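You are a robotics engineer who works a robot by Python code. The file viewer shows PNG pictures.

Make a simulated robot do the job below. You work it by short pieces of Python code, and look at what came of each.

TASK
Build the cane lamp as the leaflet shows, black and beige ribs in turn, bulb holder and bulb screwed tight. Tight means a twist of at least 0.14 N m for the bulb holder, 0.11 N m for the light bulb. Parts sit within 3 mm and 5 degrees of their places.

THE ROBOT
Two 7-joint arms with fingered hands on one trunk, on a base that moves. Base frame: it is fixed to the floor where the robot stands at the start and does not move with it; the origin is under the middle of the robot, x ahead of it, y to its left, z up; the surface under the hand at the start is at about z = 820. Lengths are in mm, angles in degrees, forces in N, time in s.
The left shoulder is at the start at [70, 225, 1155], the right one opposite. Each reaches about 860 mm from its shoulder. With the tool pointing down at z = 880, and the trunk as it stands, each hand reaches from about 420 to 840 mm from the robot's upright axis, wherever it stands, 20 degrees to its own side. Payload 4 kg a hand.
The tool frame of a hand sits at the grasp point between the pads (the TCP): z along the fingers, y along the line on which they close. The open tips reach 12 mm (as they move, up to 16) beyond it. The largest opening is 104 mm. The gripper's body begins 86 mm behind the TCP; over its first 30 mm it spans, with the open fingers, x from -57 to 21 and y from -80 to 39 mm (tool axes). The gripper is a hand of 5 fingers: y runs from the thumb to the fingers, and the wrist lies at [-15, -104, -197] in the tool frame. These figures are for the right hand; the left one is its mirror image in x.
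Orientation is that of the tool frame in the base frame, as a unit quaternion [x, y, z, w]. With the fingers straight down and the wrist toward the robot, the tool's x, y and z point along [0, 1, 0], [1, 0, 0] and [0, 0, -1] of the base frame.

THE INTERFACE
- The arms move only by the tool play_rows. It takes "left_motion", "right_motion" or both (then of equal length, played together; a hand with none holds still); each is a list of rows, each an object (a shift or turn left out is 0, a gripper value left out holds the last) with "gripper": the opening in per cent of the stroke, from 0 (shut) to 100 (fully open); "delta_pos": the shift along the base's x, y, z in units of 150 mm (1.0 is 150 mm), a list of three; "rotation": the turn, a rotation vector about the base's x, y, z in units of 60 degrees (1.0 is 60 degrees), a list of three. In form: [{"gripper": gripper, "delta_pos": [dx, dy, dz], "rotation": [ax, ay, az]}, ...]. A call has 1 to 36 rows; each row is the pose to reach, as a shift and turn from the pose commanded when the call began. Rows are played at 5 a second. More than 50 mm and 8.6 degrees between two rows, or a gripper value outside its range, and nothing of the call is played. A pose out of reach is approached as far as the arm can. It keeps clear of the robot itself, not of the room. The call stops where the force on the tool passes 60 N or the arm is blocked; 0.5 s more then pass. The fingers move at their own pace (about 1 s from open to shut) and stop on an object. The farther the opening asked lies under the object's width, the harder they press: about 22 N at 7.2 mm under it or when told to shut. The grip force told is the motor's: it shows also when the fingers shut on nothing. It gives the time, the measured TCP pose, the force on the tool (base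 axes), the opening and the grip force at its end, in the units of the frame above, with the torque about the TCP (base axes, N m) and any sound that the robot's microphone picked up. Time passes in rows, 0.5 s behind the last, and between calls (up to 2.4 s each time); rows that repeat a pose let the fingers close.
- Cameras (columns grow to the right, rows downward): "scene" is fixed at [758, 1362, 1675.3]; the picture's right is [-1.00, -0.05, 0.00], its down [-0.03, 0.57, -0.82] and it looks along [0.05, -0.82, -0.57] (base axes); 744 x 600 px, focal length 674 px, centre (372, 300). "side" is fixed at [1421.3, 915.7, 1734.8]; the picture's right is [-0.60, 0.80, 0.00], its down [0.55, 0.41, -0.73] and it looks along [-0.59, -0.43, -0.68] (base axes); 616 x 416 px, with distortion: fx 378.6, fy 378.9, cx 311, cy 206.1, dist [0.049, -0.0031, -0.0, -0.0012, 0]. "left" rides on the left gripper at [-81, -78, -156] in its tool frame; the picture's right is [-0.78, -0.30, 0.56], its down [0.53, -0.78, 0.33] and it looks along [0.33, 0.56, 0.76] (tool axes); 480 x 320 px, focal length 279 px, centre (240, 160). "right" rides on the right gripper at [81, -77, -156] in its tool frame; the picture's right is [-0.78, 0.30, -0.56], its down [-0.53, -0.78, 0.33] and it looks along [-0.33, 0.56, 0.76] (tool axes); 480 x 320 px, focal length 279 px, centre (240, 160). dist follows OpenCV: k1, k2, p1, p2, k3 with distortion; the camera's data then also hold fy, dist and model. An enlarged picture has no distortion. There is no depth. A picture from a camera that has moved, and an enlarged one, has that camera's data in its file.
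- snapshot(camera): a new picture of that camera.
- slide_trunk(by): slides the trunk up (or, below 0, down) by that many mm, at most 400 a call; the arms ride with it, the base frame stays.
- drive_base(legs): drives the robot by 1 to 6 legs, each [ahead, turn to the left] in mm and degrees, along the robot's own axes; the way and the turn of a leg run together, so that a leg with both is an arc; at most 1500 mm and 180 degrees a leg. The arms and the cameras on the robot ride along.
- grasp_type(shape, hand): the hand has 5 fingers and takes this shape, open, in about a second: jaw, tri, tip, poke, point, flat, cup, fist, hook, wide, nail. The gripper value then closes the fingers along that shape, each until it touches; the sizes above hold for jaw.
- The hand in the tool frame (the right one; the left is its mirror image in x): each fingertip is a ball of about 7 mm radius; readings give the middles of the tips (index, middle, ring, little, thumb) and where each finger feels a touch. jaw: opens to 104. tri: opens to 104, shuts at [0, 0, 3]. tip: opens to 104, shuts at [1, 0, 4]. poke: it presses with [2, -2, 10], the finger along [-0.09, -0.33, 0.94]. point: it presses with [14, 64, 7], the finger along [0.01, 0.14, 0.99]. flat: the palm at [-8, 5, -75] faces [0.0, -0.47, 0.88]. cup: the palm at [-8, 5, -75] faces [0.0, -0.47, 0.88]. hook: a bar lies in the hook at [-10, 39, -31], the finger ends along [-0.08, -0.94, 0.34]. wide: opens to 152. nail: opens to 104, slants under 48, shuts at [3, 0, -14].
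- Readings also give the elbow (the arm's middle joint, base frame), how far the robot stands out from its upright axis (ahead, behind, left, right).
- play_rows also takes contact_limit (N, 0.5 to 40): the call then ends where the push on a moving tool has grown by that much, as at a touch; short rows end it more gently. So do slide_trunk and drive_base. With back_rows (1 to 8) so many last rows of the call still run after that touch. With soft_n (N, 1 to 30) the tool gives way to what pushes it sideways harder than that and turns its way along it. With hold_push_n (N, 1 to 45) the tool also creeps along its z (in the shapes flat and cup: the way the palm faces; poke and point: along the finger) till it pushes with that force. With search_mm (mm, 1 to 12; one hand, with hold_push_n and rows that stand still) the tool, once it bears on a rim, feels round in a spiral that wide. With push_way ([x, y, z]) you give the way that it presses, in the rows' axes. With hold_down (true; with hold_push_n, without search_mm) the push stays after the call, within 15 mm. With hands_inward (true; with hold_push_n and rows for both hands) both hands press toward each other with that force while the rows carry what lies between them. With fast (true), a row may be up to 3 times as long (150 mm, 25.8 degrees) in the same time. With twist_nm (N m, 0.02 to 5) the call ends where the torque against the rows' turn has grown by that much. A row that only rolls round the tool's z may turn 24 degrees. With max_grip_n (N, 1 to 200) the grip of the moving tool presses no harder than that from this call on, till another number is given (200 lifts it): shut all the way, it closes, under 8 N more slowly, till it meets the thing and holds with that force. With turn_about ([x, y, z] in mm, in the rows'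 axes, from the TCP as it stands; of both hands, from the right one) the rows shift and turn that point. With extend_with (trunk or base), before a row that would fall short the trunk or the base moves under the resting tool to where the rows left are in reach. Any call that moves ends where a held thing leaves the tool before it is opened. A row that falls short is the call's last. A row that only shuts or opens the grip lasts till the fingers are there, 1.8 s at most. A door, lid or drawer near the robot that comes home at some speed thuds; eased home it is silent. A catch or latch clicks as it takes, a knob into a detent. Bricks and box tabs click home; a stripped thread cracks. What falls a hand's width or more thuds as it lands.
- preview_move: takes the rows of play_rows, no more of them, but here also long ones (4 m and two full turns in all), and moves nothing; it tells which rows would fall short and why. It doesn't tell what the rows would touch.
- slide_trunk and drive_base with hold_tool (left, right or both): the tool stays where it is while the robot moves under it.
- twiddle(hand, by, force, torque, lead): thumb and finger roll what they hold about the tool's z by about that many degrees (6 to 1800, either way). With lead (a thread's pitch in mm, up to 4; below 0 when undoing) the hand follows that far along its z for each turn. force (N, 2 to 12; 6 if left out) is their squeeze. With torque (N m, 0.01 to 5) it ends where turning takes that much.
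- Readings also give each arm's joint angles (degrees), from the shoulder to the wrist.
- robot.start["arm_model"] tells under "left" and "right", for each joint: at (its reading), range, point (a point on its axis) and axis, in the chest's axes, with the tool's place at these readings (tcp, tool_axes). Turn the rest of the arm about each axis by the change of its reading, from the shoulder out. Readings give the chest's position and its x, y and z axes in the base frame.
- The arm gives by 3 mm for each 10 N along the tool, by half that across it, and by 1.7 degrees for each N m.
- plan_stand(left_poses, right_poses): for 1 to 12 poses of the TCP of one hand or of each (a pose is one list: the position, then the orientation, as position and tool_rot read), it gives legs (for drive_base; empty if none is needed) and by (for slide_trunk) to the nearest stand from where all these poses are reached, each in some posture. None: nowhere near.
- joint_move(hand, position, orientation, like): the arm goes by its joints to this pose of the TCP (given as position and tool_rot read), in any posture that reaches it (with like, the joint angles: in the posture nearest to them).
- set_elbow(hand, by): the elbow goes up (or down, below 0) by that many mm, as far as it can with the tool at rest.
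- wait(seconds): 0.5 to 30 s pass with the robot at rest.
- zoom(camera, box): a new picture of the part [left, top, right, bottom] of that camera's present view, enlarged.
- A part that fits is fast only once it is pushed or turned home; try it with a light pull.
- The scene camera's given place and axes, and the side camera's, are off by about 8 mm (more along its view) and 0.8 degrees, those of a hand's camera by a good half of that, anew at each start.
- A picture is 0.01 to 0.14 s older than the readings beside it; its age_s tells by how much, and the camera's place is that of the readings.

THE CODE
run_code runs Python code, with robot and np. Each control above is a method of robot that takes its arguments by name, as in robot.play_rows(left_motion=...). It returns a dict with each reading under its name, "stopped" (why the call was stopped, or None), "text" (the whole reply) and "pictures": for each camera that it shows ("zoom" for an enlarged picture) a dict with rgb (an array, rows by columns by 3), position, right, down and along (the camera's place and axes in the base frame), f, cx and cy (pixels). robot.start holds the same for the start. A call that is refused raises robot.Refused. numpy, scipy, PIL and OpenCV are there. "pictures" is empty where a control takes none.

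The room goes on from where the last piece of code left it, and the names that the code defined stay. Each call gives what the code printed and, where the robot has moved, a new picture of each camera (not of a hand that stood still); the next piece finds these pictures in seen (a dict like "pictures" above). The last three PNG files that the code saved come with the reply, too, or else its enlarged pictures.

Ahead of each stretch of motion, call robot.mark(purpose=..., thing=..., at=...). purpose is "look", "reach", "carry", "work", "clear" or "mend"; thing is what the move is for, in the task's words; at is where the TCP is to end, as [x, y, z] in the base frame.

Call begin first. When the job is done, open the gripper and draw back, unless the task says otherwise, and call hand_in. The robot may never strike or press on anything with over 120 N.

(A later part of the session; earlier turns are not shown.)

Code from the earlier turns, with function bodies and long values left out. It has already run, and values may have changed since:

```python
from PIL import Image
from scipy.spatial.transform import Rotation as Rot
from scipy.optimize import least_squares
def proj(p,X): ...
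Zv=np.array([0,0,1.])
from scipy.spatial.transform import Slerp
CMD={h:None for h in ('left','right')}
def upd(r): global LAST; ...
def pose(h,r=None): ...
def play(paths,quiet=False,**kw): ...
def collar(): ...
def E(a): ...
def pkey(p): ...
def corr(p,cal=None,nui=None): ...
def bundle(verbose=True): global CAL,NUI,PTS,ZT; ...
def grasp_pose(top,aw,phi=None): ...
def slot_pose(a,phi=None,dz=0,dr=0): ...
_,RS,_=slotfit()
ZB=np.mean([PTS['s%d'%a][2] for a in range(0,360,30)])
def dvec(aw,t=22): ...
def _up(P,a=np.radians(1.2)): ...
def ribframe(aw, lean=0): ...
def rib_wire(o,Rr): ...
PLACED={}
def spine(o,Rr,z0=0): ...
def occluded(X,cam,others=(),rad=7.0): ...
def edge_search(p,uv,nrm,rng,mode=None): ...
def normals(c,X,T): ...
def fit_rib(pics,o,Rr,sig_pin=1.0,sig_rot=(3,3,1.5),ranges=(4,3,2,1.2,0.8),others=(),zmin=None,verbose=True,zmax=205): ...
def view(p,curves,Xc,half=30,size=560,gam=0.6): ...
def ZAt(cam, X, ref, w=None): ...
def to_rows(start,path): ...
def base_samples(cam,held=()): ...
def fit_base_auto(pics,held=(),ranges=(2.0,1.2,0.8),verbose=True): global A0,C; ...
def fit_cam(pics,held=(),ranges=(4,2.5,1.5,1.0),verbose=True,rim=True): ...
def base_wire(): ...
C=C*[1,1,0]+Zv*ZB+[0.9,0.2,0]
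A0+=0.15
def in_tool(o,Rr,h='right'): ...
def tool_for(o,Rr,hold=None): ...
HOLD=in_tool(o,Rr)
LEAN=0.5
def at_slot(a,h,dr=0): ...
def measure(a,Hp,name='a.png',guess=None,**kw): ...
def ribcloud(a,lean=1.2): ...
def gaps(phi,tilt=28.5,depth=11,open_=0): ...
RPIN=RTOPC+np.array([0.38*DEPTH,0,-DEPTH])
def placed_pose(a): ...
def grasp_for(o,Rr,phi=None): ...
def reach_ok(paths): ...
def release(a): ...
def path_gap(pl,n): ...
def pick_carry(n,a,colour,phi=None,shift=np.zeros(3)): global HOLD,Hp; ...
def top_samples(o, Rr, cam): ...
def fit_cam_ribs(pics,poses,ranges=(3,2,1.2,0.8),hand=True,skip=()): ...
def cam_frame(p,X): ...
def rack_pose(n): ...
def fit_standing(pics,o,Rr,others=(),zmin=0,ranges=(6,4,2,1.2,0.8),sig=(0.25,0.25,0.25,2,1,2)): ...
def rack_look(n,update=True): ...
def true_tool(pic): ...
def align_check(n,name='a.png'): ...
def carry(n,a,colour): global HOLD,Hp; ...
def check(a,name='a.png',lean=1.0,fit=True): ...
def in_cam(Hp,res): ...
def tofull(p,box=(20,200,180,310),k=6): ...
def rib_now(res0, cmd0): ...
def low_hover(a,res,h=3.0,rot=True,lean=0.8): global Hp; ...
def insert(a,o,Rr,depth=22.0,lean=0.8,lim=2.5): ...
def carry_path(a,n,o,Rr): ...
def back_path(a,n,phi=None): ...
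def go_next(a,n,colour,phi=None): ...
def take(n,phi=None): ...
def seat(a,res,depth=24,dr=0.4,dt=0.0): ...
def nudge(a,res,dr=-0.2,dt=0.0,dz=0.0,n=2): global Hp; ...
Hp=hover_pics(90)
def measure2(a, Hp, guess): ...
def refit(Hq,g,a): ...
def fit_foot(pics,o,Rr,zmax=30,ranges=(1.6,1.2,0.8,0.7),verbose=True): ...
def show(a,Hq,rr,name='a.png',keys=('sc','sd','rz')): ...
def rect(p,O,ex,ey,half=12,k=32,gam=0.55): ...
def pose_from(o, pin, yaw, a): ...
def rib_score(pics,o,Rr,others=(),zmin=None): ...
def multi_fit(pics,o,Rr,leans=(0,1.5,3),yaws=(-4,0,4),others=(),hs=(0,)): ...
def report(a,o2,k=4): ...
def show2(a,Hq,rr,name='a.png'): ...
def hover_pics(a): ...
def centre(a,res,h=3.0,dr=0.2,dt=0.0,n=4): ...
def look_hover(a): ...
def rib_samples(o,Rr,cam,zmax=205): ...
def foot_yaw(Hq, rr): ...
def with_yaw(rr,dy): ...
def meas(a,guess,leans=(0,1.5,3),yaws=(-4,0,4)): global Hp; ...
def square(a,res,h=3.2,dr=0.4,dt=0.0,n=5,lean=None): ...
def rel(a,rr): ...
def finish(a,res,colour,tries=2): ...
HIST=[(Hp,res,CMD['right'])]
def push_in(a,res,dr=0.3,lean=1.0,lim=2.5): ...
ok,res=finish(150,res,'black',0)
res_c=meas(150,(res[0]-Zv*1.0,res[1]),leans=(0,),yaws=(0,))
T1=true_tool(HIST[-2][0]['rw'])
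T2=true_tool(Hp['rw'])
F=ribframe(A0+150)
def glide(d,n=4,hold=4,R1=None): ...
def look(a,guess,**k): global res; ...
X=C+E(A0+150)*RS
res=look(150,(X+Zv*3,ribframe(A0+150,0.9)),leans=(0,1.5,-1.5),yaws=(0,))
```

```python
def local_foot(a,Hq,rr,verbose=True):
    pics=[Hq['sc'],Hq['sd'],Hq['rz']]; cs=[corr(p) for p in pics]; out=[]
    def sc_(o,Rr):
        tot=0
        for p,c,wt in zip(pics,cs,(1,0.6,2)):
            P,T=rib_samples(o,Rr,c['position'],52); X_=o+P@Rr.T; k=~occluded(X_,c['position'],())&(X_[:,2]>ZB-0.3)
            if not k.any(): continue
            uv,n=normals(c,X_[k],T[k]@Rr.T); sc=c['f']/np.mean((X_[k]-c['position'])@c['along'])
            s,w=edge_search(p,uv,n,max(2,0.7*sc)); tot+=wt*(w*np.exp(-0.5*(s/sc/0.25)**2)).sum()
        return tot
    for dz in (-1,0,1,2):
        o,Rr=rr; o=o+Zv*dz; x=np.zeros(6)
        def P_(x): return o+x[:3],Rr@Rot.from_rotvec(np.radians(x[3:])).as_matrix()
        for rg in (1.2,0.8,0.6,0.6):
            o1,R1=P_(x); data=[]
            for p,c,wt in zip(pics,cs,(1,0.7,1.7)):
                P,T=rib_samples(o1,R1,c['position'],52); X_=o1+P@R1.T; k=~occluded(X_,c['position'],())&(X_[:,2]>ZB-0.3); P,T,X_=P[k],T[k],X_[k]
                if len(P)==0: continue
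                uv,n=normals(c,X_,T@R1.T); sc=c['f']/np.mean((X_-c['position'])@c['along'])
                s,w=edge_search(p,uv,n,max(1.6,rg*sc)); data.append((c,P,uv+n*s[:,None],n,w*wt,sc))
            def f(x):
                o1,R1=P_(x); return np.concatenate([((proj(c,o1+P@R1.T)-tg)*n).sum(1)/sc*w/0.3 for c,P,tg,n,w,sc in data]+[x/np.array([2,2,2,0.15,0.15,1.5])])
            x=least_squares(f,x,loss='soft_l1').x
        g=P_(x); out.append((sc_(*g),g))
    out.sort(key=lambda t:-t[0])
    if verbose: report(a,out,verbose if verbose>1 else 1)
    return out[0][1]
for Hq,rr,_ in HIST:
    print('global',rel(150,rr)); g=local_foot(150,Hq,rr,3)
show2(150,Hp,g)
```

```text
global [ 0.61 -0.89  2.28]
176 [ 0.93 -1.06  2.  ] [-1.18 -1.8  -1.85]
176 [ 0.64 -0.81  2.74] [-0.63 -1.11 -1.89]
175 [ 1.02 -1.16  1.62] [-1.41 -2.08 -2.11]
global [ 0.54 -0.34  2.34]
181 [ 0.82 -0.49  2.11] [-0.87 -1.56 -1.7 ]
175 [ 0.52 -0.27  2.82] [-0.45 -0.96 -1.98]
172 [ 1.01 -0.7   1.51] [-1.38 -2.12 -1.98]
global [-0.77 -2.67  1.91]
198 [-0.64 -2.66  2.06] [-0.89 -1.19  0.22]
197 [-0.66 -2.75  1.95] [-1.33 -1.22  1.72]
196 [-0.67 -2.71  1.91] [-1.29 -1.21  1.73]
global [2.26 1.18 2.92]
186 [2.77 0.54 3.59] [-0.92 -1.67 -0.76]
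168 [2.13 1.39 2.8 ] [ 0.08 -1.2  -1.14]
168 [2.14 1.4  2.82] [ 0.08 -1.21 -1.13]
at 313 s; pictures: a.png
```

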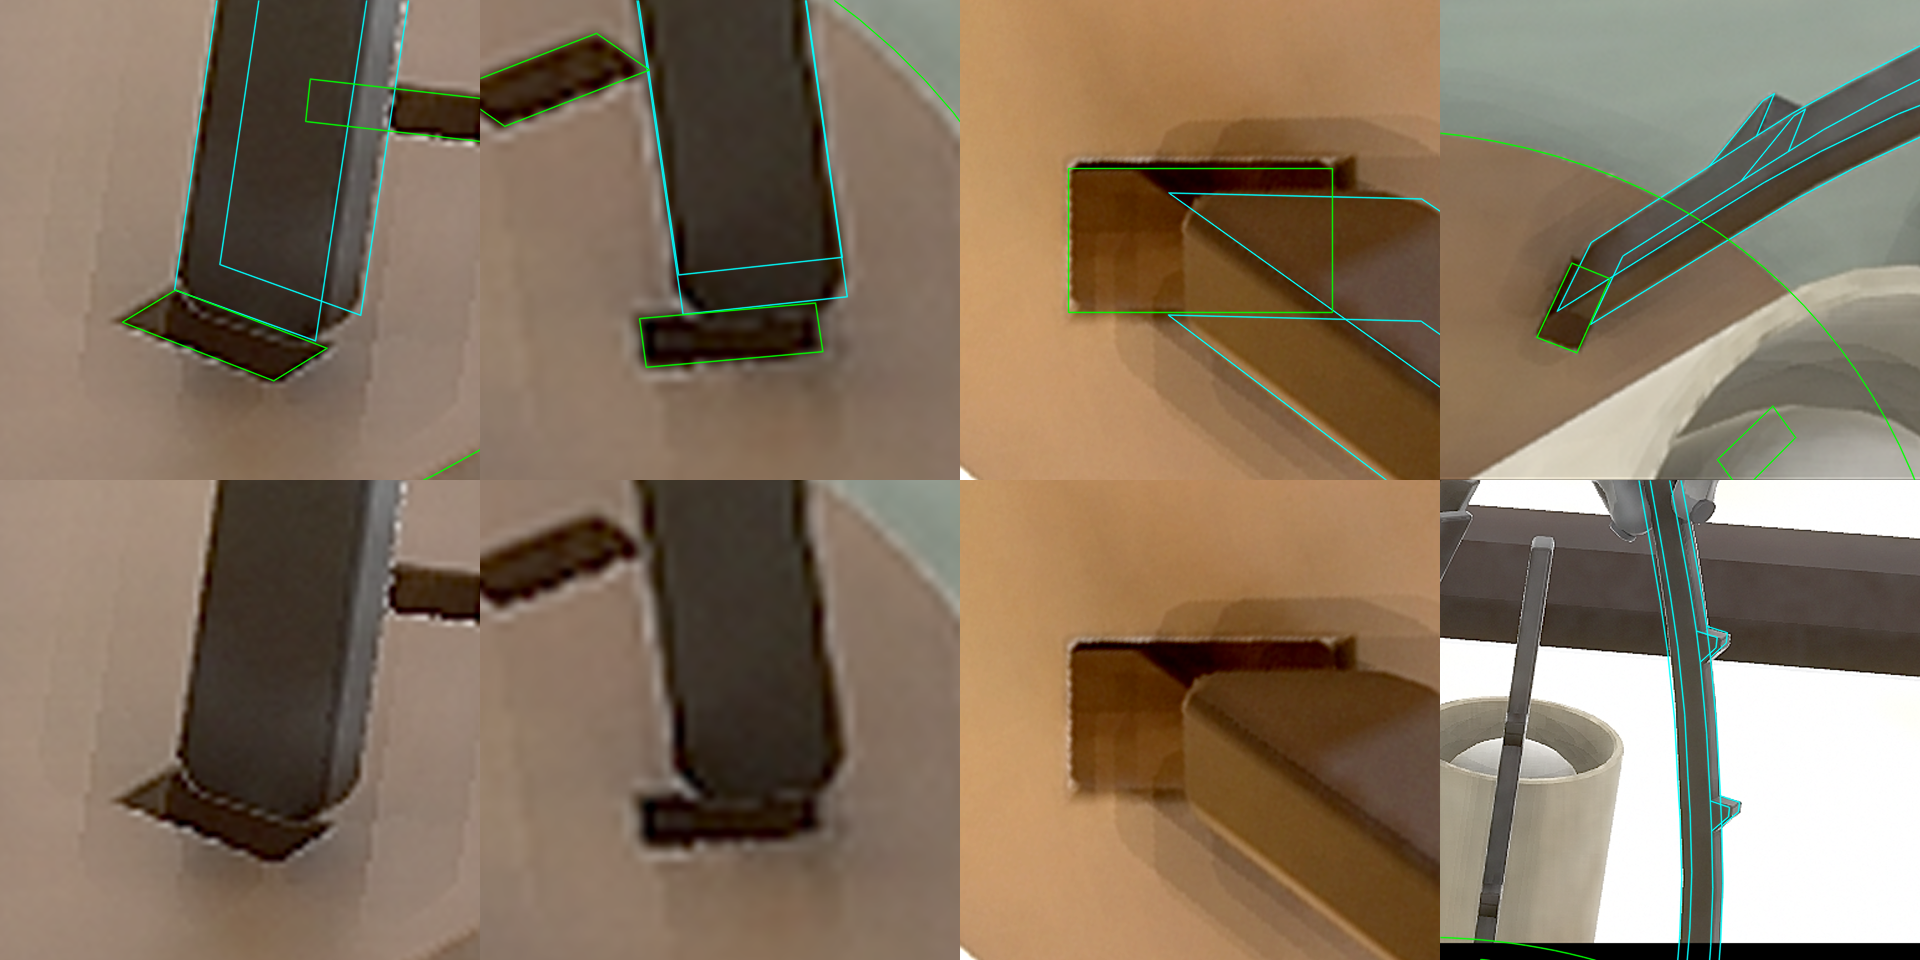

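```python
def local_foot(a,Hq,rr,verbose=1,zmax=22):
    pics=[Hq['sc'],Hq['sd'],Hq['rz']]; cs=[corr(p) for p in pics]; out=[]; Rr=rr[1]; W=(1,0.7,1.5)
    def gather(o,rg):
        data=[]
        for p,c,wt in zip(pics,cs,W):
            P,T=rib_samples(o,Rr,c['position'],31); X_=o+P@Rr.T; k=~occluded(X_,c['position'],())&(X_[:,2]>ZB-0.3)&(P[:,2]<zmax); P,T,X_=P[k],T[k],X_[k]
            if len(P)==0: continue
            uv,n=normals(c,X_,T@Rr.T); sc=c['f']/np.mean((X_-c['position'])@c['along'])
            s,w=edge_search(p,uv,n,max(1.6,rg*sc)); data.append((c,P,uv+n*s[:,None],n,w*wt*np.where(P[:,2]<2,0.6,1),sc,s/sc))
        return data
    for d in ([0,0,-1],[0,0,0],[0,0,1],[0,0,2],[.4,-.5,.7],[-.4,.5,0]):
        o=rr[0]+ribframe(A0+a)@np.array(d,float)
        for rg in (1.1,0.8,0.6,0.6):
            data=gather(o,rg)
            f=lambda x:np.concatenate([((proj(c,o+x+P@Rr.T)-tg)*n).sum(1)/sc*w/0.3 for c,P,tg,n,w,sc,_ in data]+[x/2])
            o=o+least_squares(f,np.zeros(3),loss='soft_l1').x
        data=gather(o,0.7); out.append((sum((w*np.exp(-0.5*(s/0.25)**2)).sum() for c,P,tg,n,w,sc,s in data),(o,Rr),data))
    out.sort(key=lambda t:-t[0])
    if verbose:
        txt=[]
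        for c,P,tg,n,w,sc,s in out[0][2]:
            k=P[:,2]>2.5
            if k.any(): sg=np.sign(n[k]@n[k][0]); txt.append('%s n%.0f %.2f'%(c['cam'],(w[k]>0.3).sum(),np.average(s[k]*sg,weights=w[k]+1e-9)))
        print('LOCAL %.0f'%out[0][0],rel(a,out[0][1]),txt,'| others',[np.round(rel(a,t[1])[1],2).item() for t in out[1:4]])
    return out[0][1]
for Hq,rr,_ in HIST:
    print('global',rel(150,rr)); g=local_foot(150,Hq,rr)
show2(150,Hp,g)
```

```text
global [ 0.61 -0.89  2.28]
LOCAL 89 [ 0.5  -0.69  3.22] ['scene n26 -0.09', 'side n26 0.01', 'right n26 -0.04'] | others [-0.91, -0.91, -0.91]
global [ 0.54 -0.34  2.34]
LOCAL 90 [ 0.47 -0.16  3.16] ['scene n26 -0.02', 'side n26 -0.01', 'right n26 -0.02'] | others [-0.36, -0.39, -0.42]
global [-0.77 -2.67  1.91]
LOCAL 107 [-0.66 -2.65  1.98] ['scene n26 -0.02', 'side n26 -0.02', 'right n26 -0.02'] | others [-2.64, -2.66, -2.66]
global [2.26 1.18 2.92]
LOCAL 91 [2.65 0.59 3.63] ['scene n26 -0.05', 'side n26 -0.05', 'right n26 -0.08'] | others [0.57, 1.09, 1.11]
at 313 s; pictures: a.png
```

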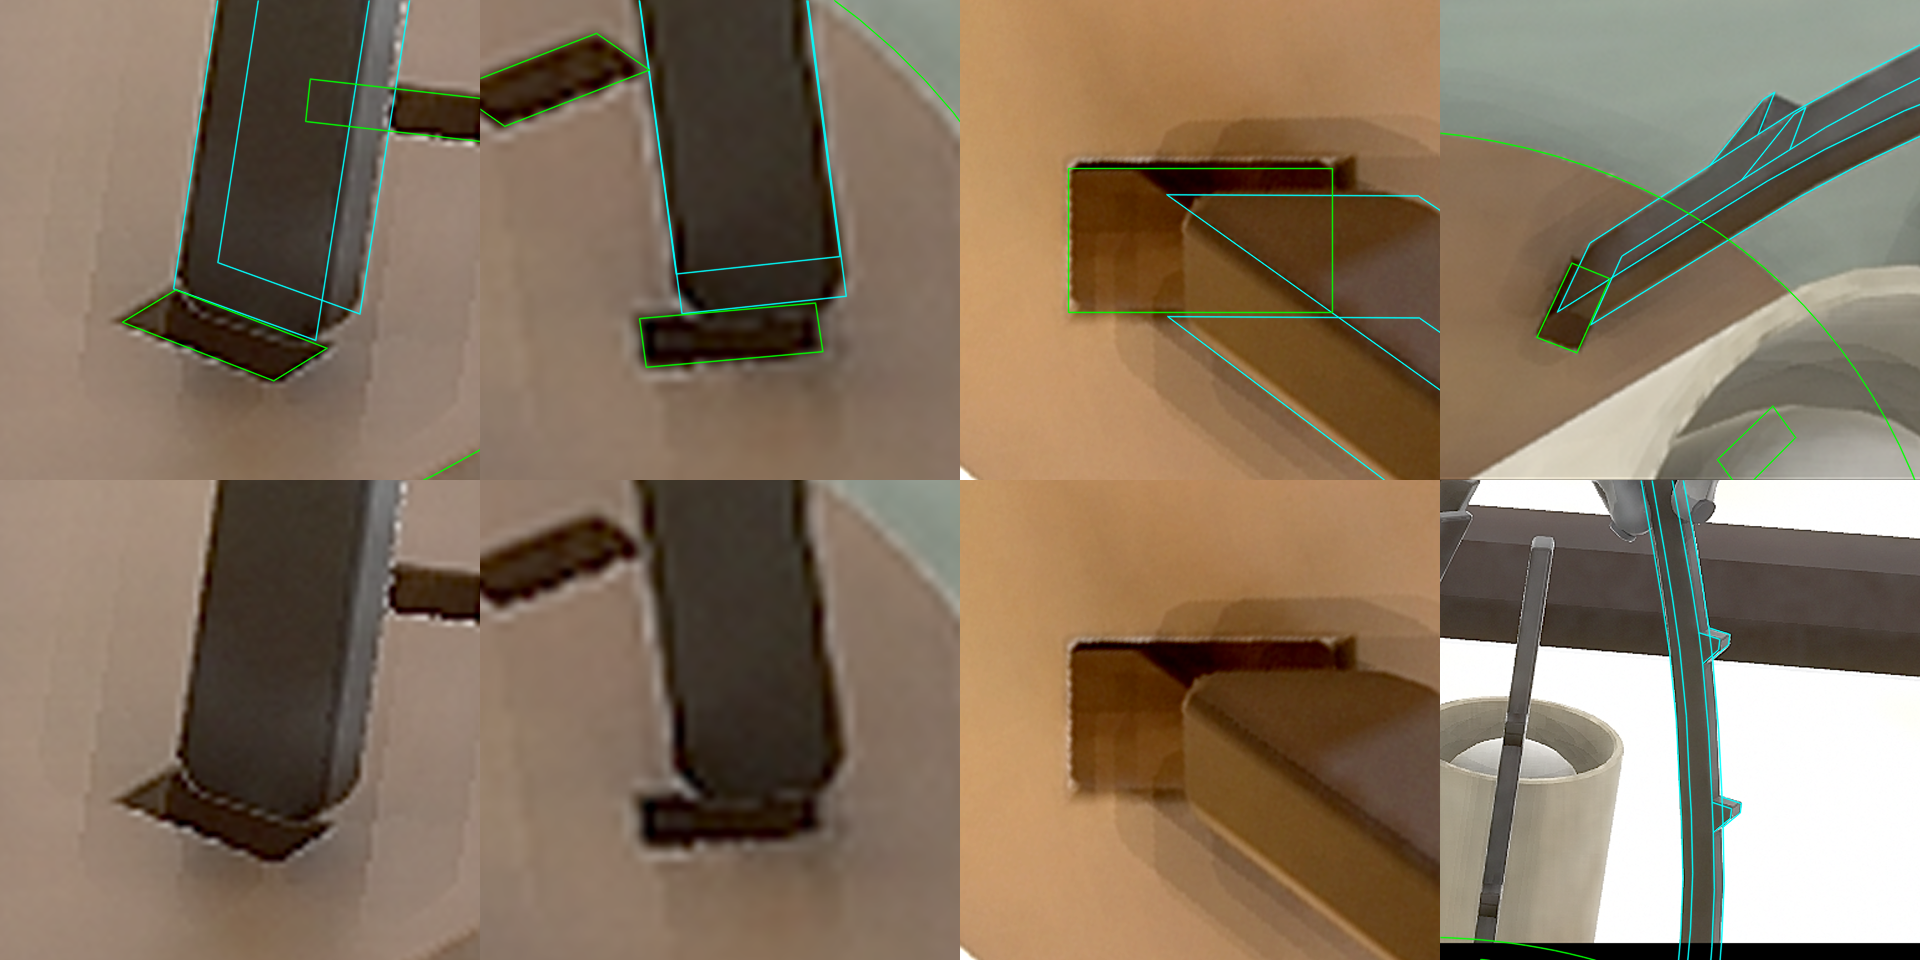

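```python
res=g; e=rel(150,res); F=ribframe(A0+150)
glide(F@np.array([0.3-e[0],-e[1],-0.3]),n=4,hold=0)
cmd0=HIST[-1][2]; guess=rib_now(res,cmd0)
def quick(a,guess):
    Hq=hover_pics(a); fit_cam([Hq['rw'],Hq['rz']],[spine(*guess,6)],verbose=False)
    g=local_foot(a,Hq,guess); T=true_tool(Hq['rw']); return Hq,g,T
L=[]
for i in range(4):
    if i: upd(robot.wait(seconds=0.5))
    Hq,g,T=quick(150,guess); L.append((Hq,g,T)); print('   tool',F.T@(T[0]-L[0][2][0]),np.degrees(F.T@Rot.from_matrix(T[1]@L[0][2][1].T).as_rotvec()))
Hp=Hq; res=g; HIST.append((Hp,res,CMD['right'])); show2(150,Hp,res)
```

```text
LOCAL 91 [ 0.69 -0.87  3.05] ['scene n26 -0.02', 'side n26 -0.13', 'right n26 -0.06'] | others [-0.87, -0.88, -0.88]
   tool [0. 0. 0.] [0. 0. 0.]
LOCAL 92 [ 0.64 -0.34  3.58] ['scene n26 -0.01', 'side n26 -0.08', 'right n26 -0.04'] | others [-0.31, -0.51, -0.47]
   tool [ 0.3   0.36 -0.46] [ 0.01 -0.01  0.02]
LOCAL 93 [0.53 0.08 3.41] ['scene n26 0.01', 'side n26 -0.10', 'right n26 -0.03'] | others [0.09, 0.04, 0.02]
   tool [-0.02  0.16 -0.74] [ 0.04 -0.1   0.11]
LOCAL 93 [ 0.62 -0.47  2.97] ['scene n26 -0.05', 'side n26 -0.12', 'right n26 -0.06'] | others [-0.47, -0.31, -0.32]
   tool [ 0.03  0.03 -0.78] [ 0.03 -0.1   0.11]
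at 316 s; pictures: scene, side, a.png
```

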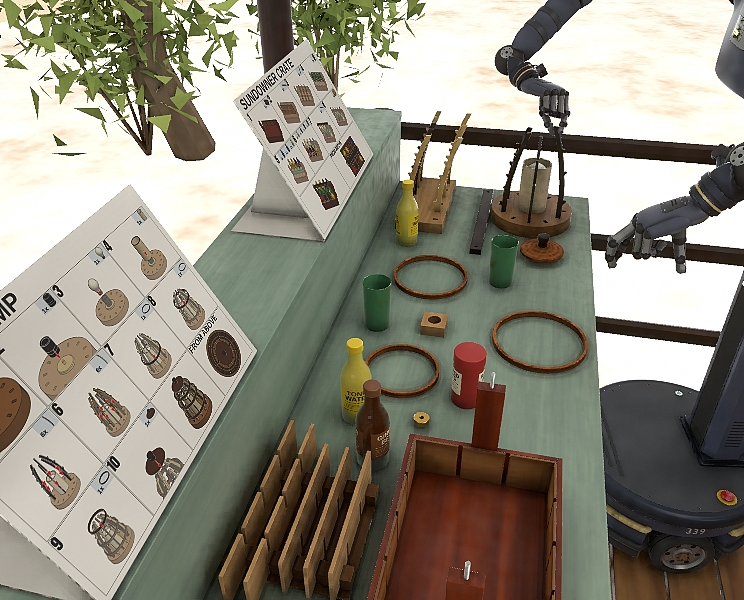

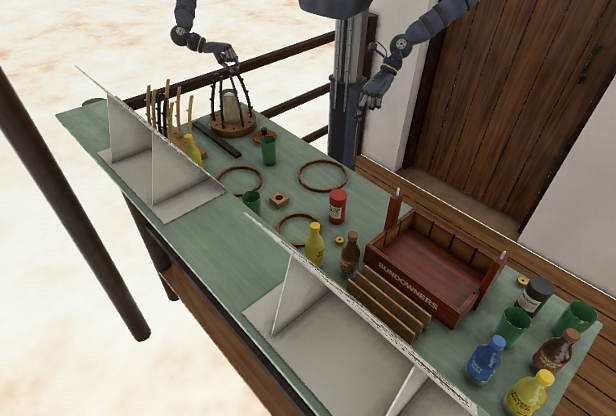

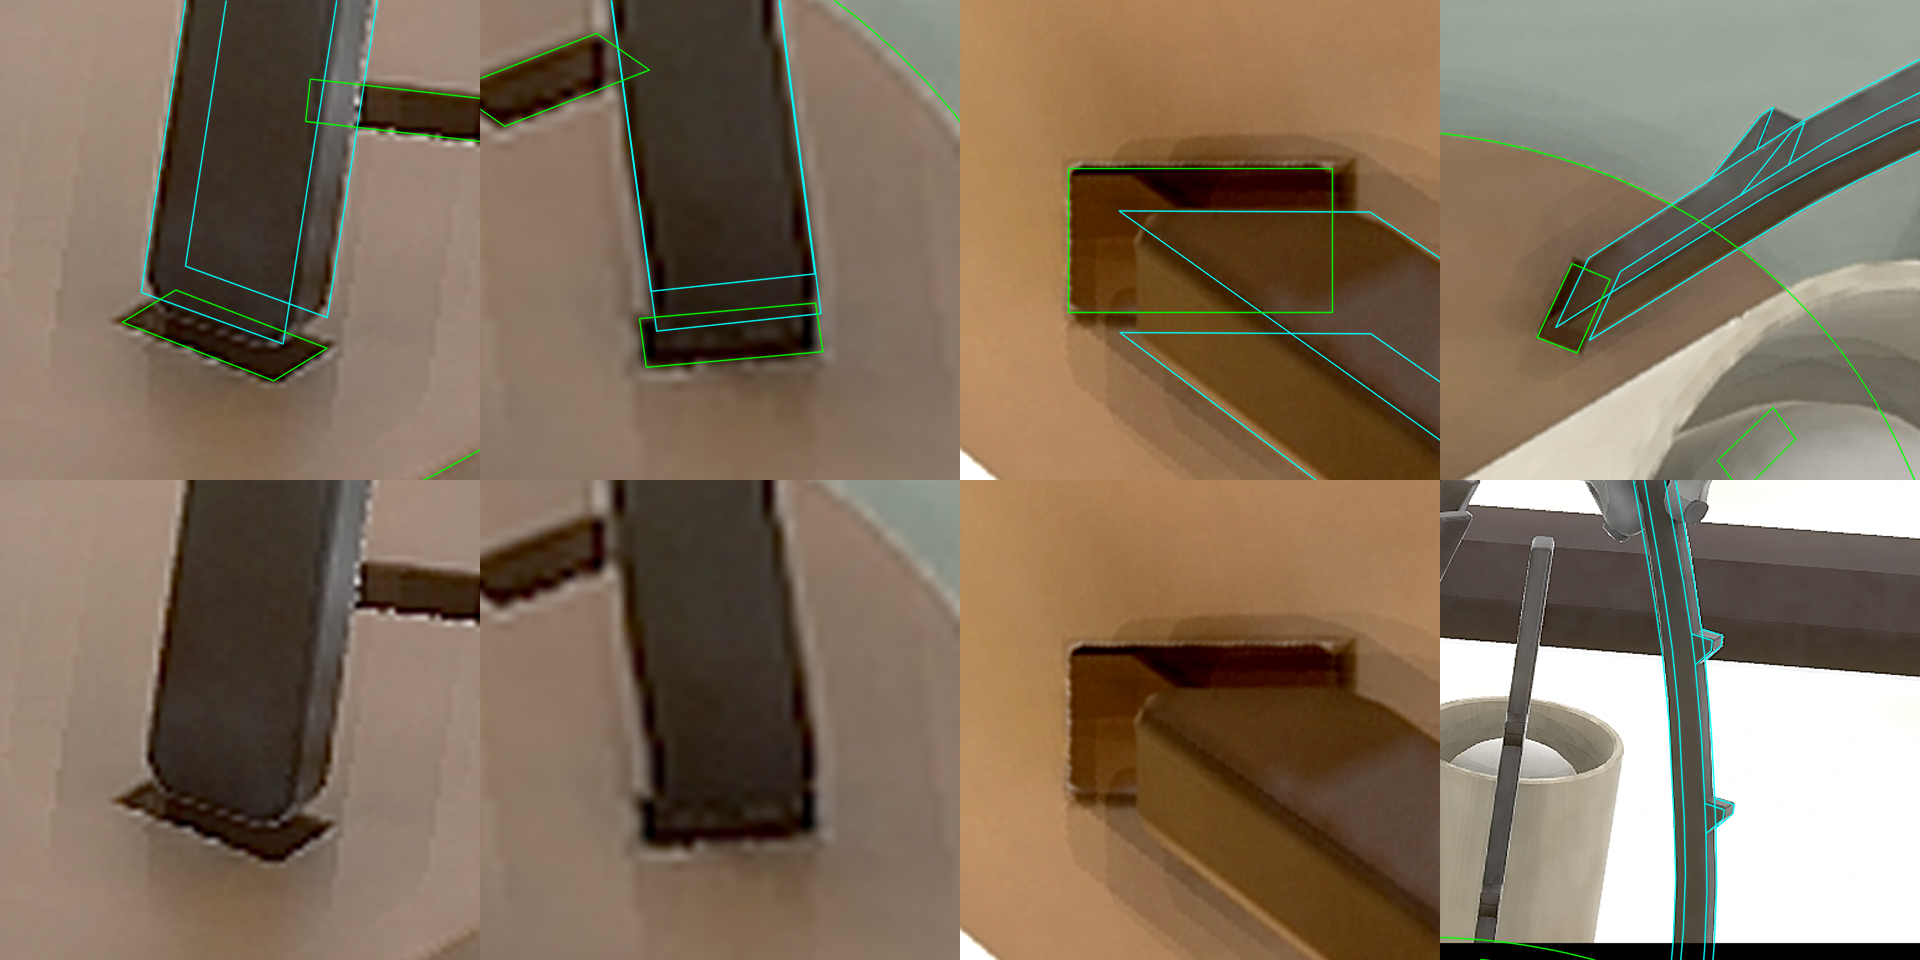

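```python
def raw_uv(Hq,Xw):
    p=Hq['rz']; u=proj(corr(p),Xw); return (u-[p['cx'],p['cy']])/p['f']*350
for Hq,g,T in L: print('slot in hand camera (mm)',raw_uv(Hq,X),'foot',raw_uv(Hq,g[0]),Hq['rz'].get('age_s'),Hq['sc'].get('age_s'),Hq['sd'].get('age_s'))
Image.fromarray(np.vstack([np.hstack([L[i][0]['rz']['rgb'] for i in (0,1)]),np.hstack([L[i][0]['rz']['rgb'] for i in (2,3)])])).save('a.png')
print([(Hq['rz']['cx'],Hq['rz']['cy']) for Hq,_,_ in L])
```

```text
slot in hand camera (mm) [-227.8   158.93] foot [-224.19  157.11] 0.034 0.03 0.038
slot in hand camera (mm) [-227.2   159.33] foot [-223.85  157.08] 0.042 0.038 0.046
slot in hand camera (mm) [-227.25  159.19] foot [-224.56  156.94] 0.016 0.046 0.02
slot in hand camera (mm) [-227.25  159.19] foot [-224.21  157.3 ] 0.024 0.021 0.028
[(1320.0, -575.0), (1314.0, -575.0), (1314.0, -575.0), (1314.0, -587.0)]
at 316 s; pictures: a.png
```

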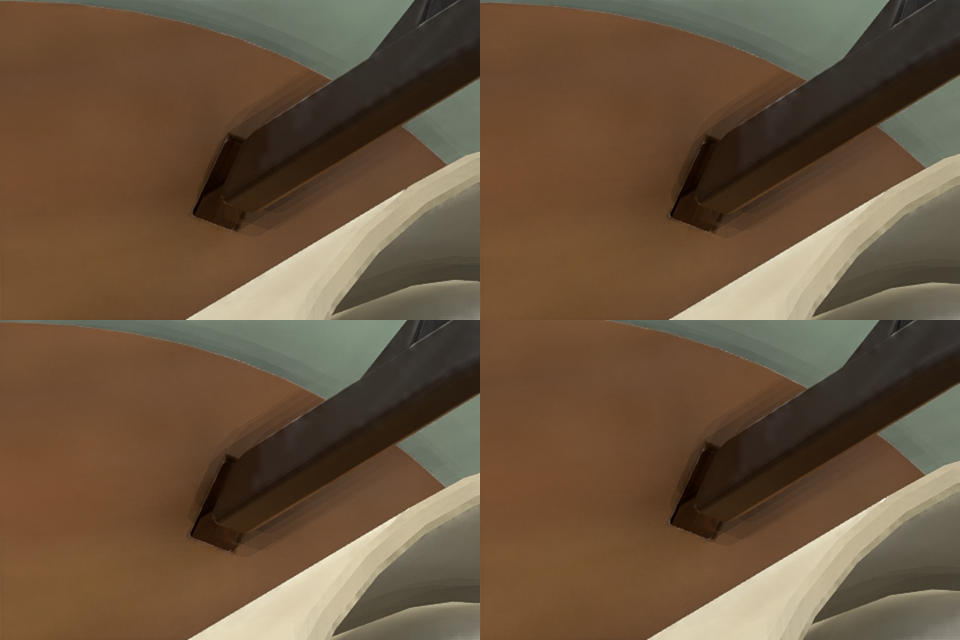

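```python
robot.mark(purpose='carry',thing='black rib',at=[float(x) for x in CMD['right'][0]-Zv*22])
p,R=CMD['right']; d=F@np.array([-0.1,0.3,0])
cmd0=CMD['right']
r=play({'right':[(p+d*min(1,(i+1)/3)-Zv*z,R,None) for i,z in enumerate((0.2,0.5,0.8,1.1,1.4,1.75,2.1,2.5,2.9))]})
Hq,g,T=quick(150,rib_now(res,cmd0)); print('   tool',F.T@(T[0]-L[-1][2][0]),np.degrees(F.T@Rot.from_matrix(T[1]@L[-1][2][1].T).as_rotvec()))
Hp=Hq; res=g; HIST.append((Hp,res,CMD['right'])); show2(150,Hp,res)
```

```text
t317.5 right [ 400.6 -225.3 1072.8] err [0.65 1.   0.1 ] [-0. -0. -0.] F [-0.2, -0.7, -0.7] M [0.0, -0.02, 0.03] w 11.1 gf 5.8 q [  82   51 -122   79  -20   80   37] elb [ 286 -473 1393]
    right_touch: [[1.4, 5.6, 3.3], -, -, -, [-0.2, -6.0, 3.4]]
    right joints allow a turn about the tool's z of: [110.0, -240.0]
LOCAL 99 [ 0.56 -0.35  1.15] ['scene n26 -0.01', 'side n26 -0.05', 'right n26 -0.03'] | others [-0.34, -0.38, -0.39]
   tool [-0.01  0.59 -2.29] [-0.06  0.01 -0.1 ]
at 318 s; pictures: scene, side, a.png
```

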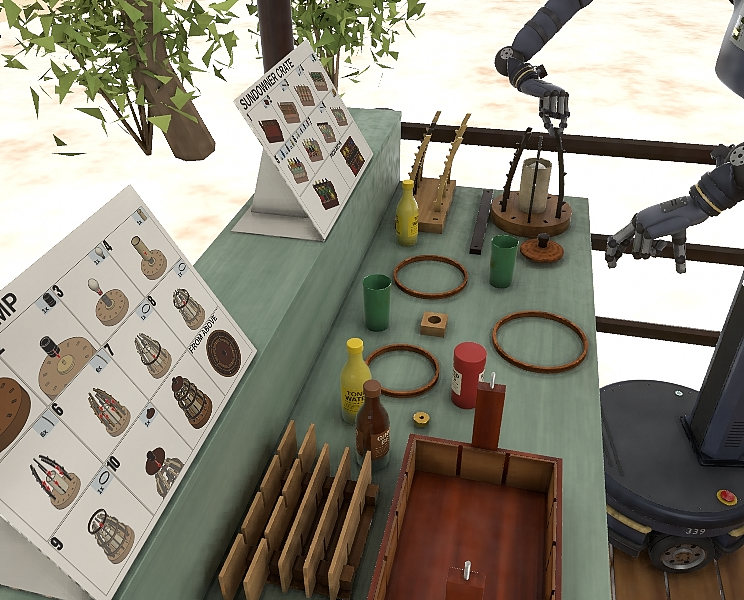

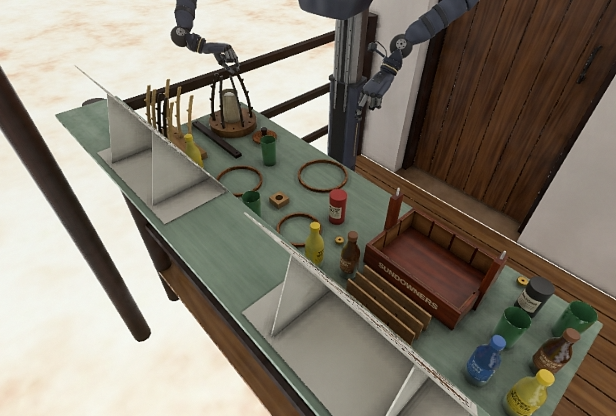

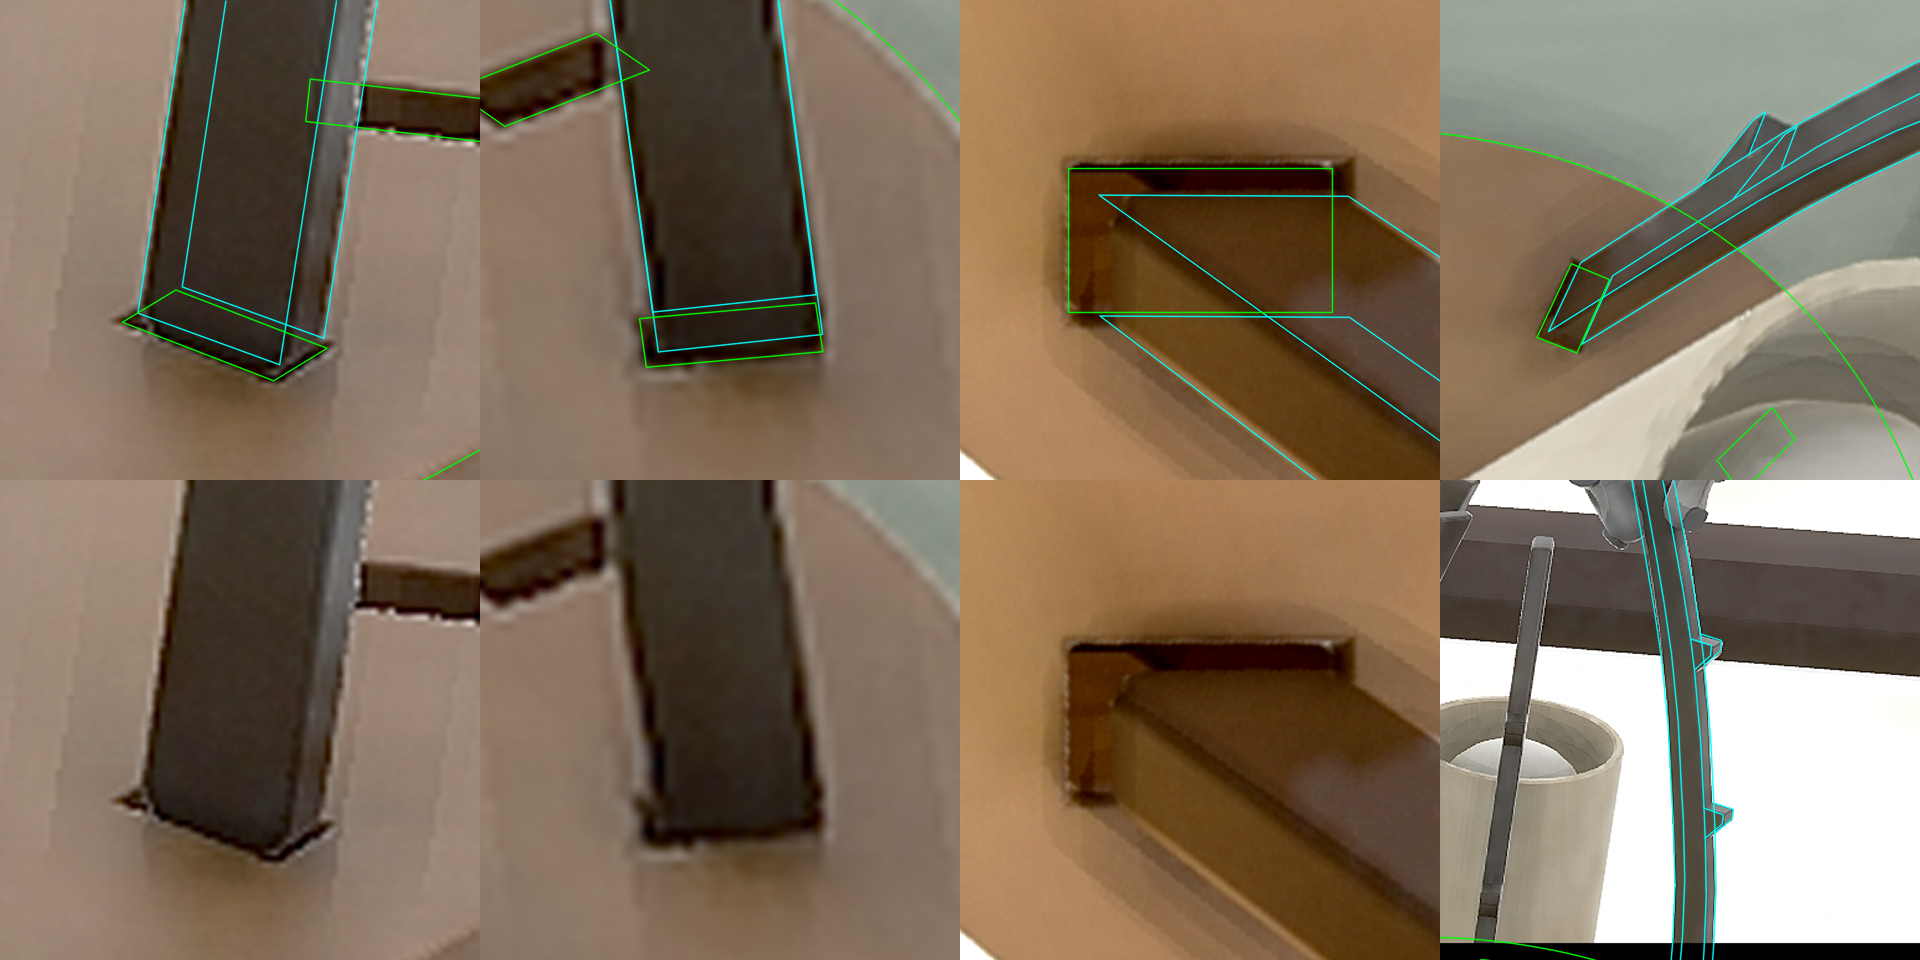

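```python
def home(a,res,colour,lean=1.0,lim=2.5):
    p,R=CMD['right']; o,Rr=res; X=C+E(A0+a)*RS; h0=o[2]-ZB
    dn=(X+ribframe(A0+a,lean)@RPIN)-(o+Rr@RPIN); dn[2]=0; dn*=min(1,6/max(np.linalg.norm(dn),1e-6))
    hs=[x for x in (0.4,-0.6,-1.9,-3.6) if x<h0-0.4]+list(np.arange(-6,-16.1,-2.5))+list(np.arange(-17.3,-23.5,-1.2))
    pl=[(p+dn*np.clip((-h-3)/11,0,1)+Zv*(h-h0),R,None) for h in hs]
    z0=pose('right')[0][2]
    r=play({'right':pl},contact_limit=lim); dz=z0-pose('right')[0][2]
    print('went down %.1f needed %.1f'%(dz,h0+18.5)); check(a,'b.png')
    ok=dz>h0+15.5
    if ok: PLACED[a%360]=colour
    return ok
ok=home(150,res,'black'); print(ok)
```

```text
STOPPED: stopped in row 13 (right hand): the force on the tool changed by as much as was asked; the commanded pose now lies on the row's line, as far along as the tool got
t320.6 right [ 401.8 -224.7 1052.7] err [0. 0. 0.] [0. 0. 0.] F [0.3, 0.3, 1.1] M [-0.01, -0.02, 0.01] w 9.9 gf 6.0 q [  79   49 -122   75  -20   80   36] elb [ 292 -464 1376]
    right_touch: [[1.1, 7.5, 3.6], -, -, -, [1.1, -5.8, 2.9]]
    right joints allow a turn about the tool's z of: [300.0, -290.0]
    stopped in row 13 (right hand): the force on the tool changed by as much as was asked; the commanded pose now lies on the row's line, as far along as the tool got
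went down 20.1 needed 19.6
True
at 321 s; pictures: scene, right, side, b.png
```

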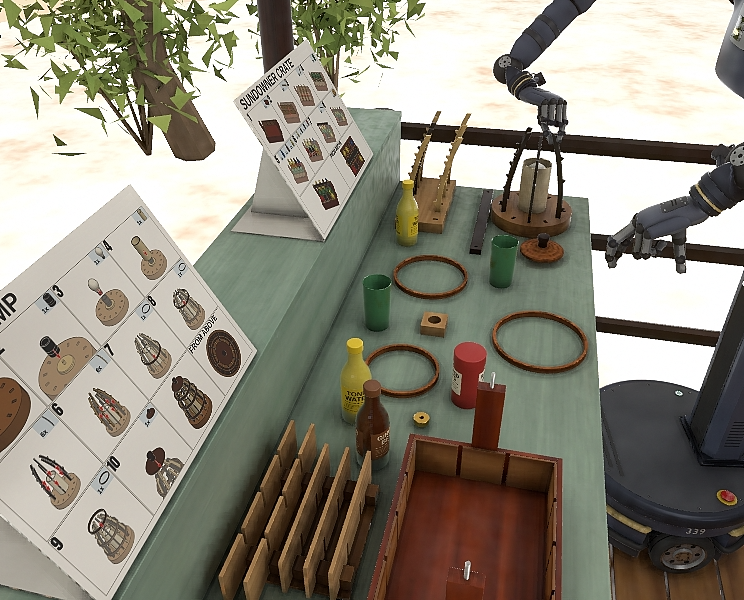

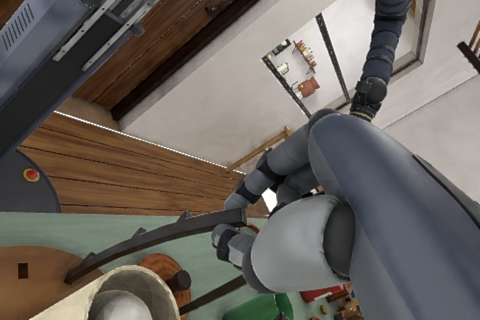

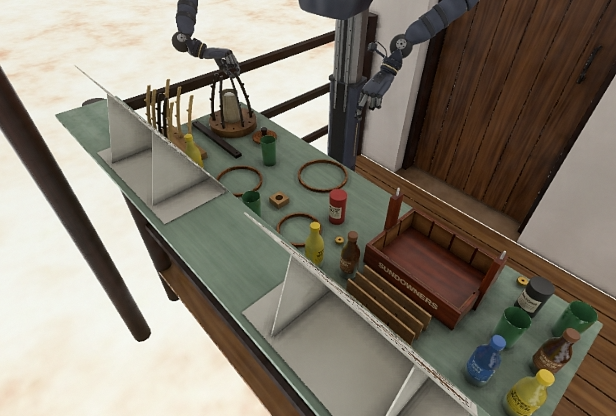

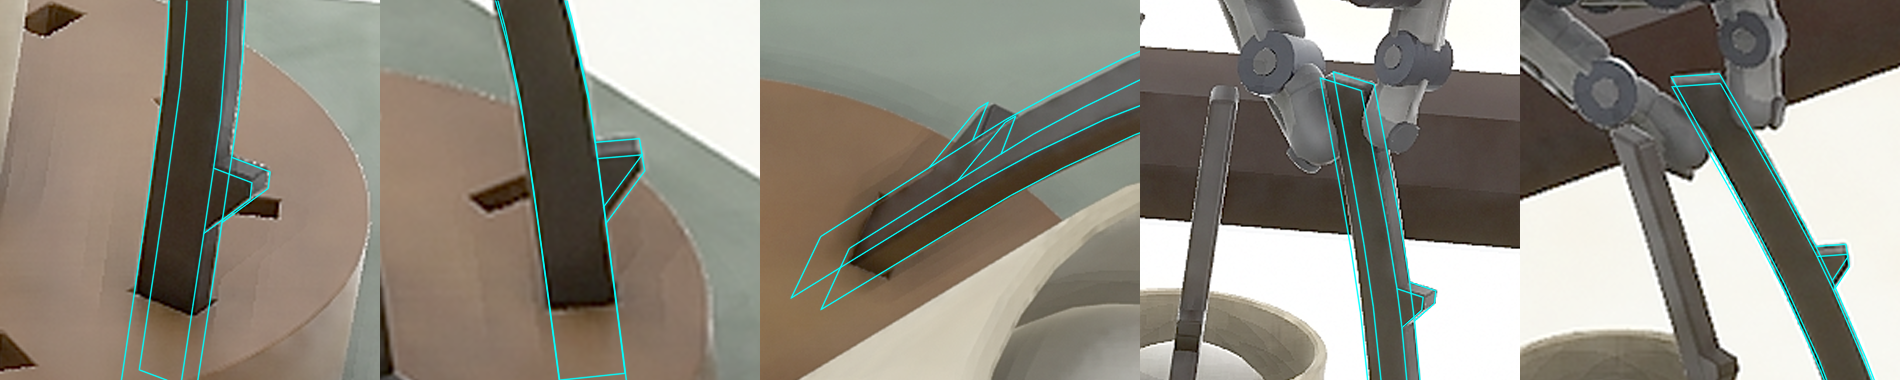

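```python
sv=PLACED.pop(150)
def fit_upper(Hq,rr,verbose=True):
    pics=[Hq['sc2'],Hq['sd2'],Hq['sc'],Hq['sd']]; out=[]
    for dz in (-1.5,0,1.5):
        g=fit_rib(pics,rr[0]+Zv*dz,rr[1],sig_pin=2.5,sig_rot=(0.5,0.5,1.0),zmin=ZB+30,ranges=(1.8,1.2,0.8,0.7),verbose=False)
        out.append((rib_score(pics,*g,(),ZB+30),g))
    out.sort(key=lambda t:-t[0]); return out
for Hq,rr,_ in HIST:
    g=local_foot(150,Hq,rr,0); o2=fit_upper(Hq,g); print(rel(150,g),'upper',[(int(s),np.round(rel(150,q),2).tolist()) for s,q in o2])
PLACED[150]=sv
```

```text
[ 0.5  -0.69  3.22] upper [(270, [0.25, -0.77, 2.42]), (269, [0.26, -0.79, 2.4]), (269, [0.27, -0.8, 2.4])]
[ 0.47 -0.16  3.16] upper [(272, [0.09, 0.02, 2.18]), (272, [0.09, 0.03, 2.18]), (271, [0.09, 0.04, 2.19])]
[-0.66 -2.65  1.98] upper [(265, [-1.05, -2.22, 1.66]), (264, [-1.06, -2.14, 1.67]), (264, [-1.06, -2.14, 1.66])]
[2.65 0.59 3.63] upper [(272, [2.16, 0.99, 3.47]), (271, [2.17, 0.95, 3.38]), (271, [2.17, 0.98, 3.44])]
[ 0.64 -0.48  2.96] upper [(272, [0.1, 0.09, 2.77]), (271, [0.1, 0.1, 2.87]), (271, [0.12, 0.07, 2.86])]
[ 0.57 -0.36  1.15] upper [(272, [0.11, 0.1, 0.51]), (272, [0.12, 0.11, 0.5]), (272, [0.12, 0.12, 0.48])]
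at 321 s; pictures: none, as the robot has not moved
```

```python
def local_foot(a,Hq,rr,verbose=1,zmax=22,keys=('sc','sd','rz'),hfix=None):
    pics=[Hq[k] for k in keys]; cs=[corr(p) for p in pics]; out=[]; Rr=rr[1]; W=[{'sc':1,'sd':0.7,'rz':1.5}[k] for k in keys]
    def gather(o,rg):
        data=[]
        for p,c,wt in zip(pics,cs,W):
            P,T=rib_samples(o,Rr,c['position'],31); X_=o+P@Rr.T; k=~occluded(X_,c['position'],())&(X_[:,2]>ZB-0.3)&(P[:,2]<zmax); P,T,X_=P[k],T[k],X_[k]
            if len(P)==0: continue
            uv,n=normals(c,X_,T@Rr.T); sc=c['f']/np.mean((X_-c['position'])@c['along'])
            s,w=edge_search(p,uv,n,max(1.6,rg*sc)); data.append((c,P,uv+n*s[:,None],n,w*wt*np.where(P[:,2]<2,0.6,1),sc,s/sc))
        return data
    for d in ([0,0,0],[.6,-.5,0],[-.6,.5,0],[.5,.5,0],[-.5,-.5,0],[1.3,-.9,0],[-1.3,.9,0]):
        o=rr[0]+ribframe(A0+a)@np.array(d,float); o[2]=hfix
        for rg in (1.1,0.8,0.6,0.6):
            data=gather(o,rg)
            f=lambda x:np.concatenate([((proj(c,o+x+P@Rr.T)-tg)*n).sum(1)/sc*w/0.3 for c,P,tg,n,w,sc,_ in data]+[x[:2]/2,[(o[2]+x[2]-hfix)/0.2]*4])
            o=o+least_squares(f,np.zeros(3),loss='soft_l1').x
        data=gather(o,0.7); out.append((sum((w*np.exp(-0.5*(s/0.25)**2)).sum() for c,P,tg,n,w,sc,s in data),(o,Rr),data))
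    out.sort(key=lambda t:-t[0])
    if verbose:
        txt=[]
        for c,P,tg,n,w,sc,s in out[0][2]:
            k=P[:,2]>2.5
            if k.any(): sg=np.sign(n[k]@n[k][0]); txt.append('%s n%.0f %.2f'%(c['cam'],(w[k]>0.3).sum(),np.average(s[k]*sg,weights=w[k]+1e-9)))
        print('LOCAL %.0f'%out[0][0],rel(a,out[0][1]),txt,'| others',[np.round(rel(a,t[1])[1],2).item() for t in out[1:4]])
    return out[0][1]
sv=PLACED.pop(150)
for Hq,rr,_ in HIST:
    hu=fit_upper(Hq,rr)[0][1][0][2]+0.4
    g=local_foot(150,Hq,rr,hfix=hu); g=local_foot(150,Hq,rr,keys=('rz',),hfix=hu); print()
PLACED[150]=sv
```

```text
LOCAL 89 [ 0.76 -0.93  2.43] ['scene n26 -0.10', 'side n26 -0.07', 'right n26 -0.08'] | others [-0.91, -0.9, -0.9]
LOCAL 48 [ 0.87 -0.9   2.77] ['right n26 0.00'] | others [-0.9, -0.9, -0.9]

LOCAL 90 [ 0.63 -0.36  2.38] ['scene n26 -0.02', 'side n26 -0.14', 'right n26 -0.07'] | others [-0.36, -0.36, -0.36]
LOCAL 47 [ 0.93 -0.48  2.58] ['right n26 0.00'] | others [-0.47, -0.48, -0.47]

LOCAL 107 [-0.65 -2.66  2.02] ['scene n26 -0.02', 'side n26 -0.02', 'right n26 -0.02'] | others [-2.65, -2.66, -2.65]
LOCAL 51 [-0.64 -2.65  2.07] ['right n26 -0.00'] | others [-2.65, -2.65, -2.65]

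LOCAL 92 [2.65 0.6  3.77] ['scene n26 -0.06', 'side n26 -0.05', 'right n26 -0.08'] | others [0.6, 0.6, 0.61]
LOCAL 49 [2.83 0.56 3.85] ['right n26 -0.01'] | others [0.56, 0.56, 1.92]

LOCAL 92 [ 0.61 -0.45  3.14] ['scene n26 -0.04', 'side n26 -0.14', 'right n26 -0.05'] | others [-0.43, -0.45, -0.45]
LOCAL 50 [ 0.84 -0.56  3.2 ] ['right n26 -0.01'] | others [-0.56, -0.55, -0.55]

LOCAL 85 [ 0.58 -0.38  0.96] ['scene n26 0.00', 'side n26 -0.07', 'right n26 -0.05'] | others [-0.39, -0.36, -0.38]
LOCAL 48 [ 0.91 -0.56  0.91] ['right n26 0.01'] | others [-0.56, -0.56, -0.56]
at 321 s; pictures: none, as the robot has not moved
```

```python
HOV=3.2; YAWC=-2.5
def at_slot(a,h,dr=0): return tool_for(*with_yaw((C+E(A0+a)*(RS+dr)+Zv*h,ribframe(A0+a,LEAN)),YAWC))
def observe(a,guess,full=True,leans=(0,),yaws=(0,)):
    global Hp
    Hp=hover_pics(a); rr=guess
    if full: fit_base_auto([Hp['sc'],Hp['sd']],[spine(*rr)])
    fit_cam([Hp['rw'],Hp['rz']],[spine(*rr,6)],verbose=full)
    if full:
        o2=multi_fit([Hp[k] for k in ('sc','sd','rw','rz','sc2','sd2')],*rr,leans,yaws); report(a,o2,1); rr=o2[0][1]
    up=fit_upper(Hp,rr); hu=up[0][1][0][2]+0.4; print('upper',[(int(s),round(q[0][2]-ZB,2).item()) for s,q in up])
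    rr=local_foot(a,Hp,rr,hfix=hu)
    if full:
        fy=foot_yaw(Hp,rr)
        if fy and fy[0][2]>8 and abs(fy[0][0])<0.35 and abs(fy[0][1])<4.5: rr=with_yaw(rr,fy[0][1]*0.85)
        print('rot',np.degrees(Rot.from_matrix(ribframe(A0+a).T@rr[1]).as_rotvec()))
    show2(a,Hp,rr); HIST.append((Hp,rr,CMD['right'])); del HIST[:-6]
    return rr
def look_hover(a):
    upd(robot.wait(seconds=0.5))
    p,R=pose('right'); return observe(a,(p+R@HOLD[0],R@HOLD[1]),leans=(0,1.5,3,-1.5),yaws=(-2,2,5))
def square(a,res,h=3.3,dr=0.4,n=5):
    cmd0=CMD['right']; p,R=cmd0; X=C+E(A0+a)*(RS+dr)+Zv*h
    v=np.degrees(Rot.from_matrix(ribframe(A0+a).T@res[1]).as_rotvec())
    tv=np.array([np.clip(v[0],-1.0,1.0),np.clip(v[1],-2.3,0.6),0 if abs(v[2])>1.3 else v[2]])
    Rt=ribframe(A0+a)@Rot.from_rotvec(np.radians(tv)).as_matrix()
    t1=tool_for(X,Rt,(R.T@(res[0]-p),R.T@res[1]))
    glide(t1[0]-p,n=n,hold=4,R1=t1[1])
    return observe(a,rib_now(res,cmd0))
def steady(a,res):
    upd(robot.wait(seconds=0.5)); r2=observe(a,res,full=False); return ((res[0]+r2[0])/2,res[1])
def enter(a,res,dr=0.4):
    cmd0=CMD['right']; p,R=cmd0; e=rel(a,res); d=ribframe(A0+a)@np.array([dr-e[0],-e[1],0]); h0=e[2]
    k=4 if np.linalg.norm(d)>0.5 else 2; h1=min(h0,2.9)
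    hs=list(np.linspace(h0,h1,k+1)[1:])+list(np.arange(h1-0.4,0.1,-0.42))
    robot.mark(purpose='carry',thing='rib',at=[float(x) for x in p-Zv*(h0+18.5)])
    r=play({'right':[(p+d*min(1,(i+1)/k)+Zv*(h-h0),R,None) for i,h in enumerate(hs)]},quiet=True); print('F',r['right_wrist_force'])
    return observe(a,rib_now(res,cmd0),full=False)
def put(a,res,colour):
    for i in range(3):
        e=rel(a,res); yw=np.degrees(Rot.from_matrix(ribframe(A0+a).T@res[1]).as_rotvec())[2]
        if i and abs(e[1])<1.0 and abs(e[0]-0.4)<1.6 and 2.3<e[2]<5 and abs(yw)<1.8: break
        if i==2: return None,res
        res=square(a,res)
    res=steady(a,res); print('mean',rel(a,res))
    res=enter(a,res)
    if rel(a,res)[2]>1.5: print('NOT IN'); return False,res
    return home(a,res,colour),res
ok=go_next(150,'F2','black'); print(ok)
```

```text
t327.1 right [ 688.7 -279.6 1078.7] err [-1.77 -0.62  0.41] [-0.09 -0.04 -0.02] F [-0.2, -0.4, 0.3] M [0.01, 0.04, -0.01] w 33.2 gf 0.0 q [ 34  29 -43  85 -17 -61  57] elb [ 245 -375 1193]
    right joints allow a turn about the tool's z of: [120.0, -160.0]
F2 cam [-1.12 -0.29 -0.8   0.11  0.07 -0.09] | pinch point off by (radial,tang,z) [-0.31  0.23  0.17] [-0.59  0.47  0.1   0.06  0.1  -0.13]
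true-cmd [-1.46 -0.36  1.2 ] reading-cmd [-1.77 -0.62  0.41]
rib pinch point in true tool [-0.67 -1.58  3.44] sideways error -1.10 reading says -1.37
touch [[1.0, 3.6, 3.4], None, None, None, [0.2, -7.6, 3.3]] w 8.4
True
at 331 s; pictures: scene, right, side, b.png, c.png
```

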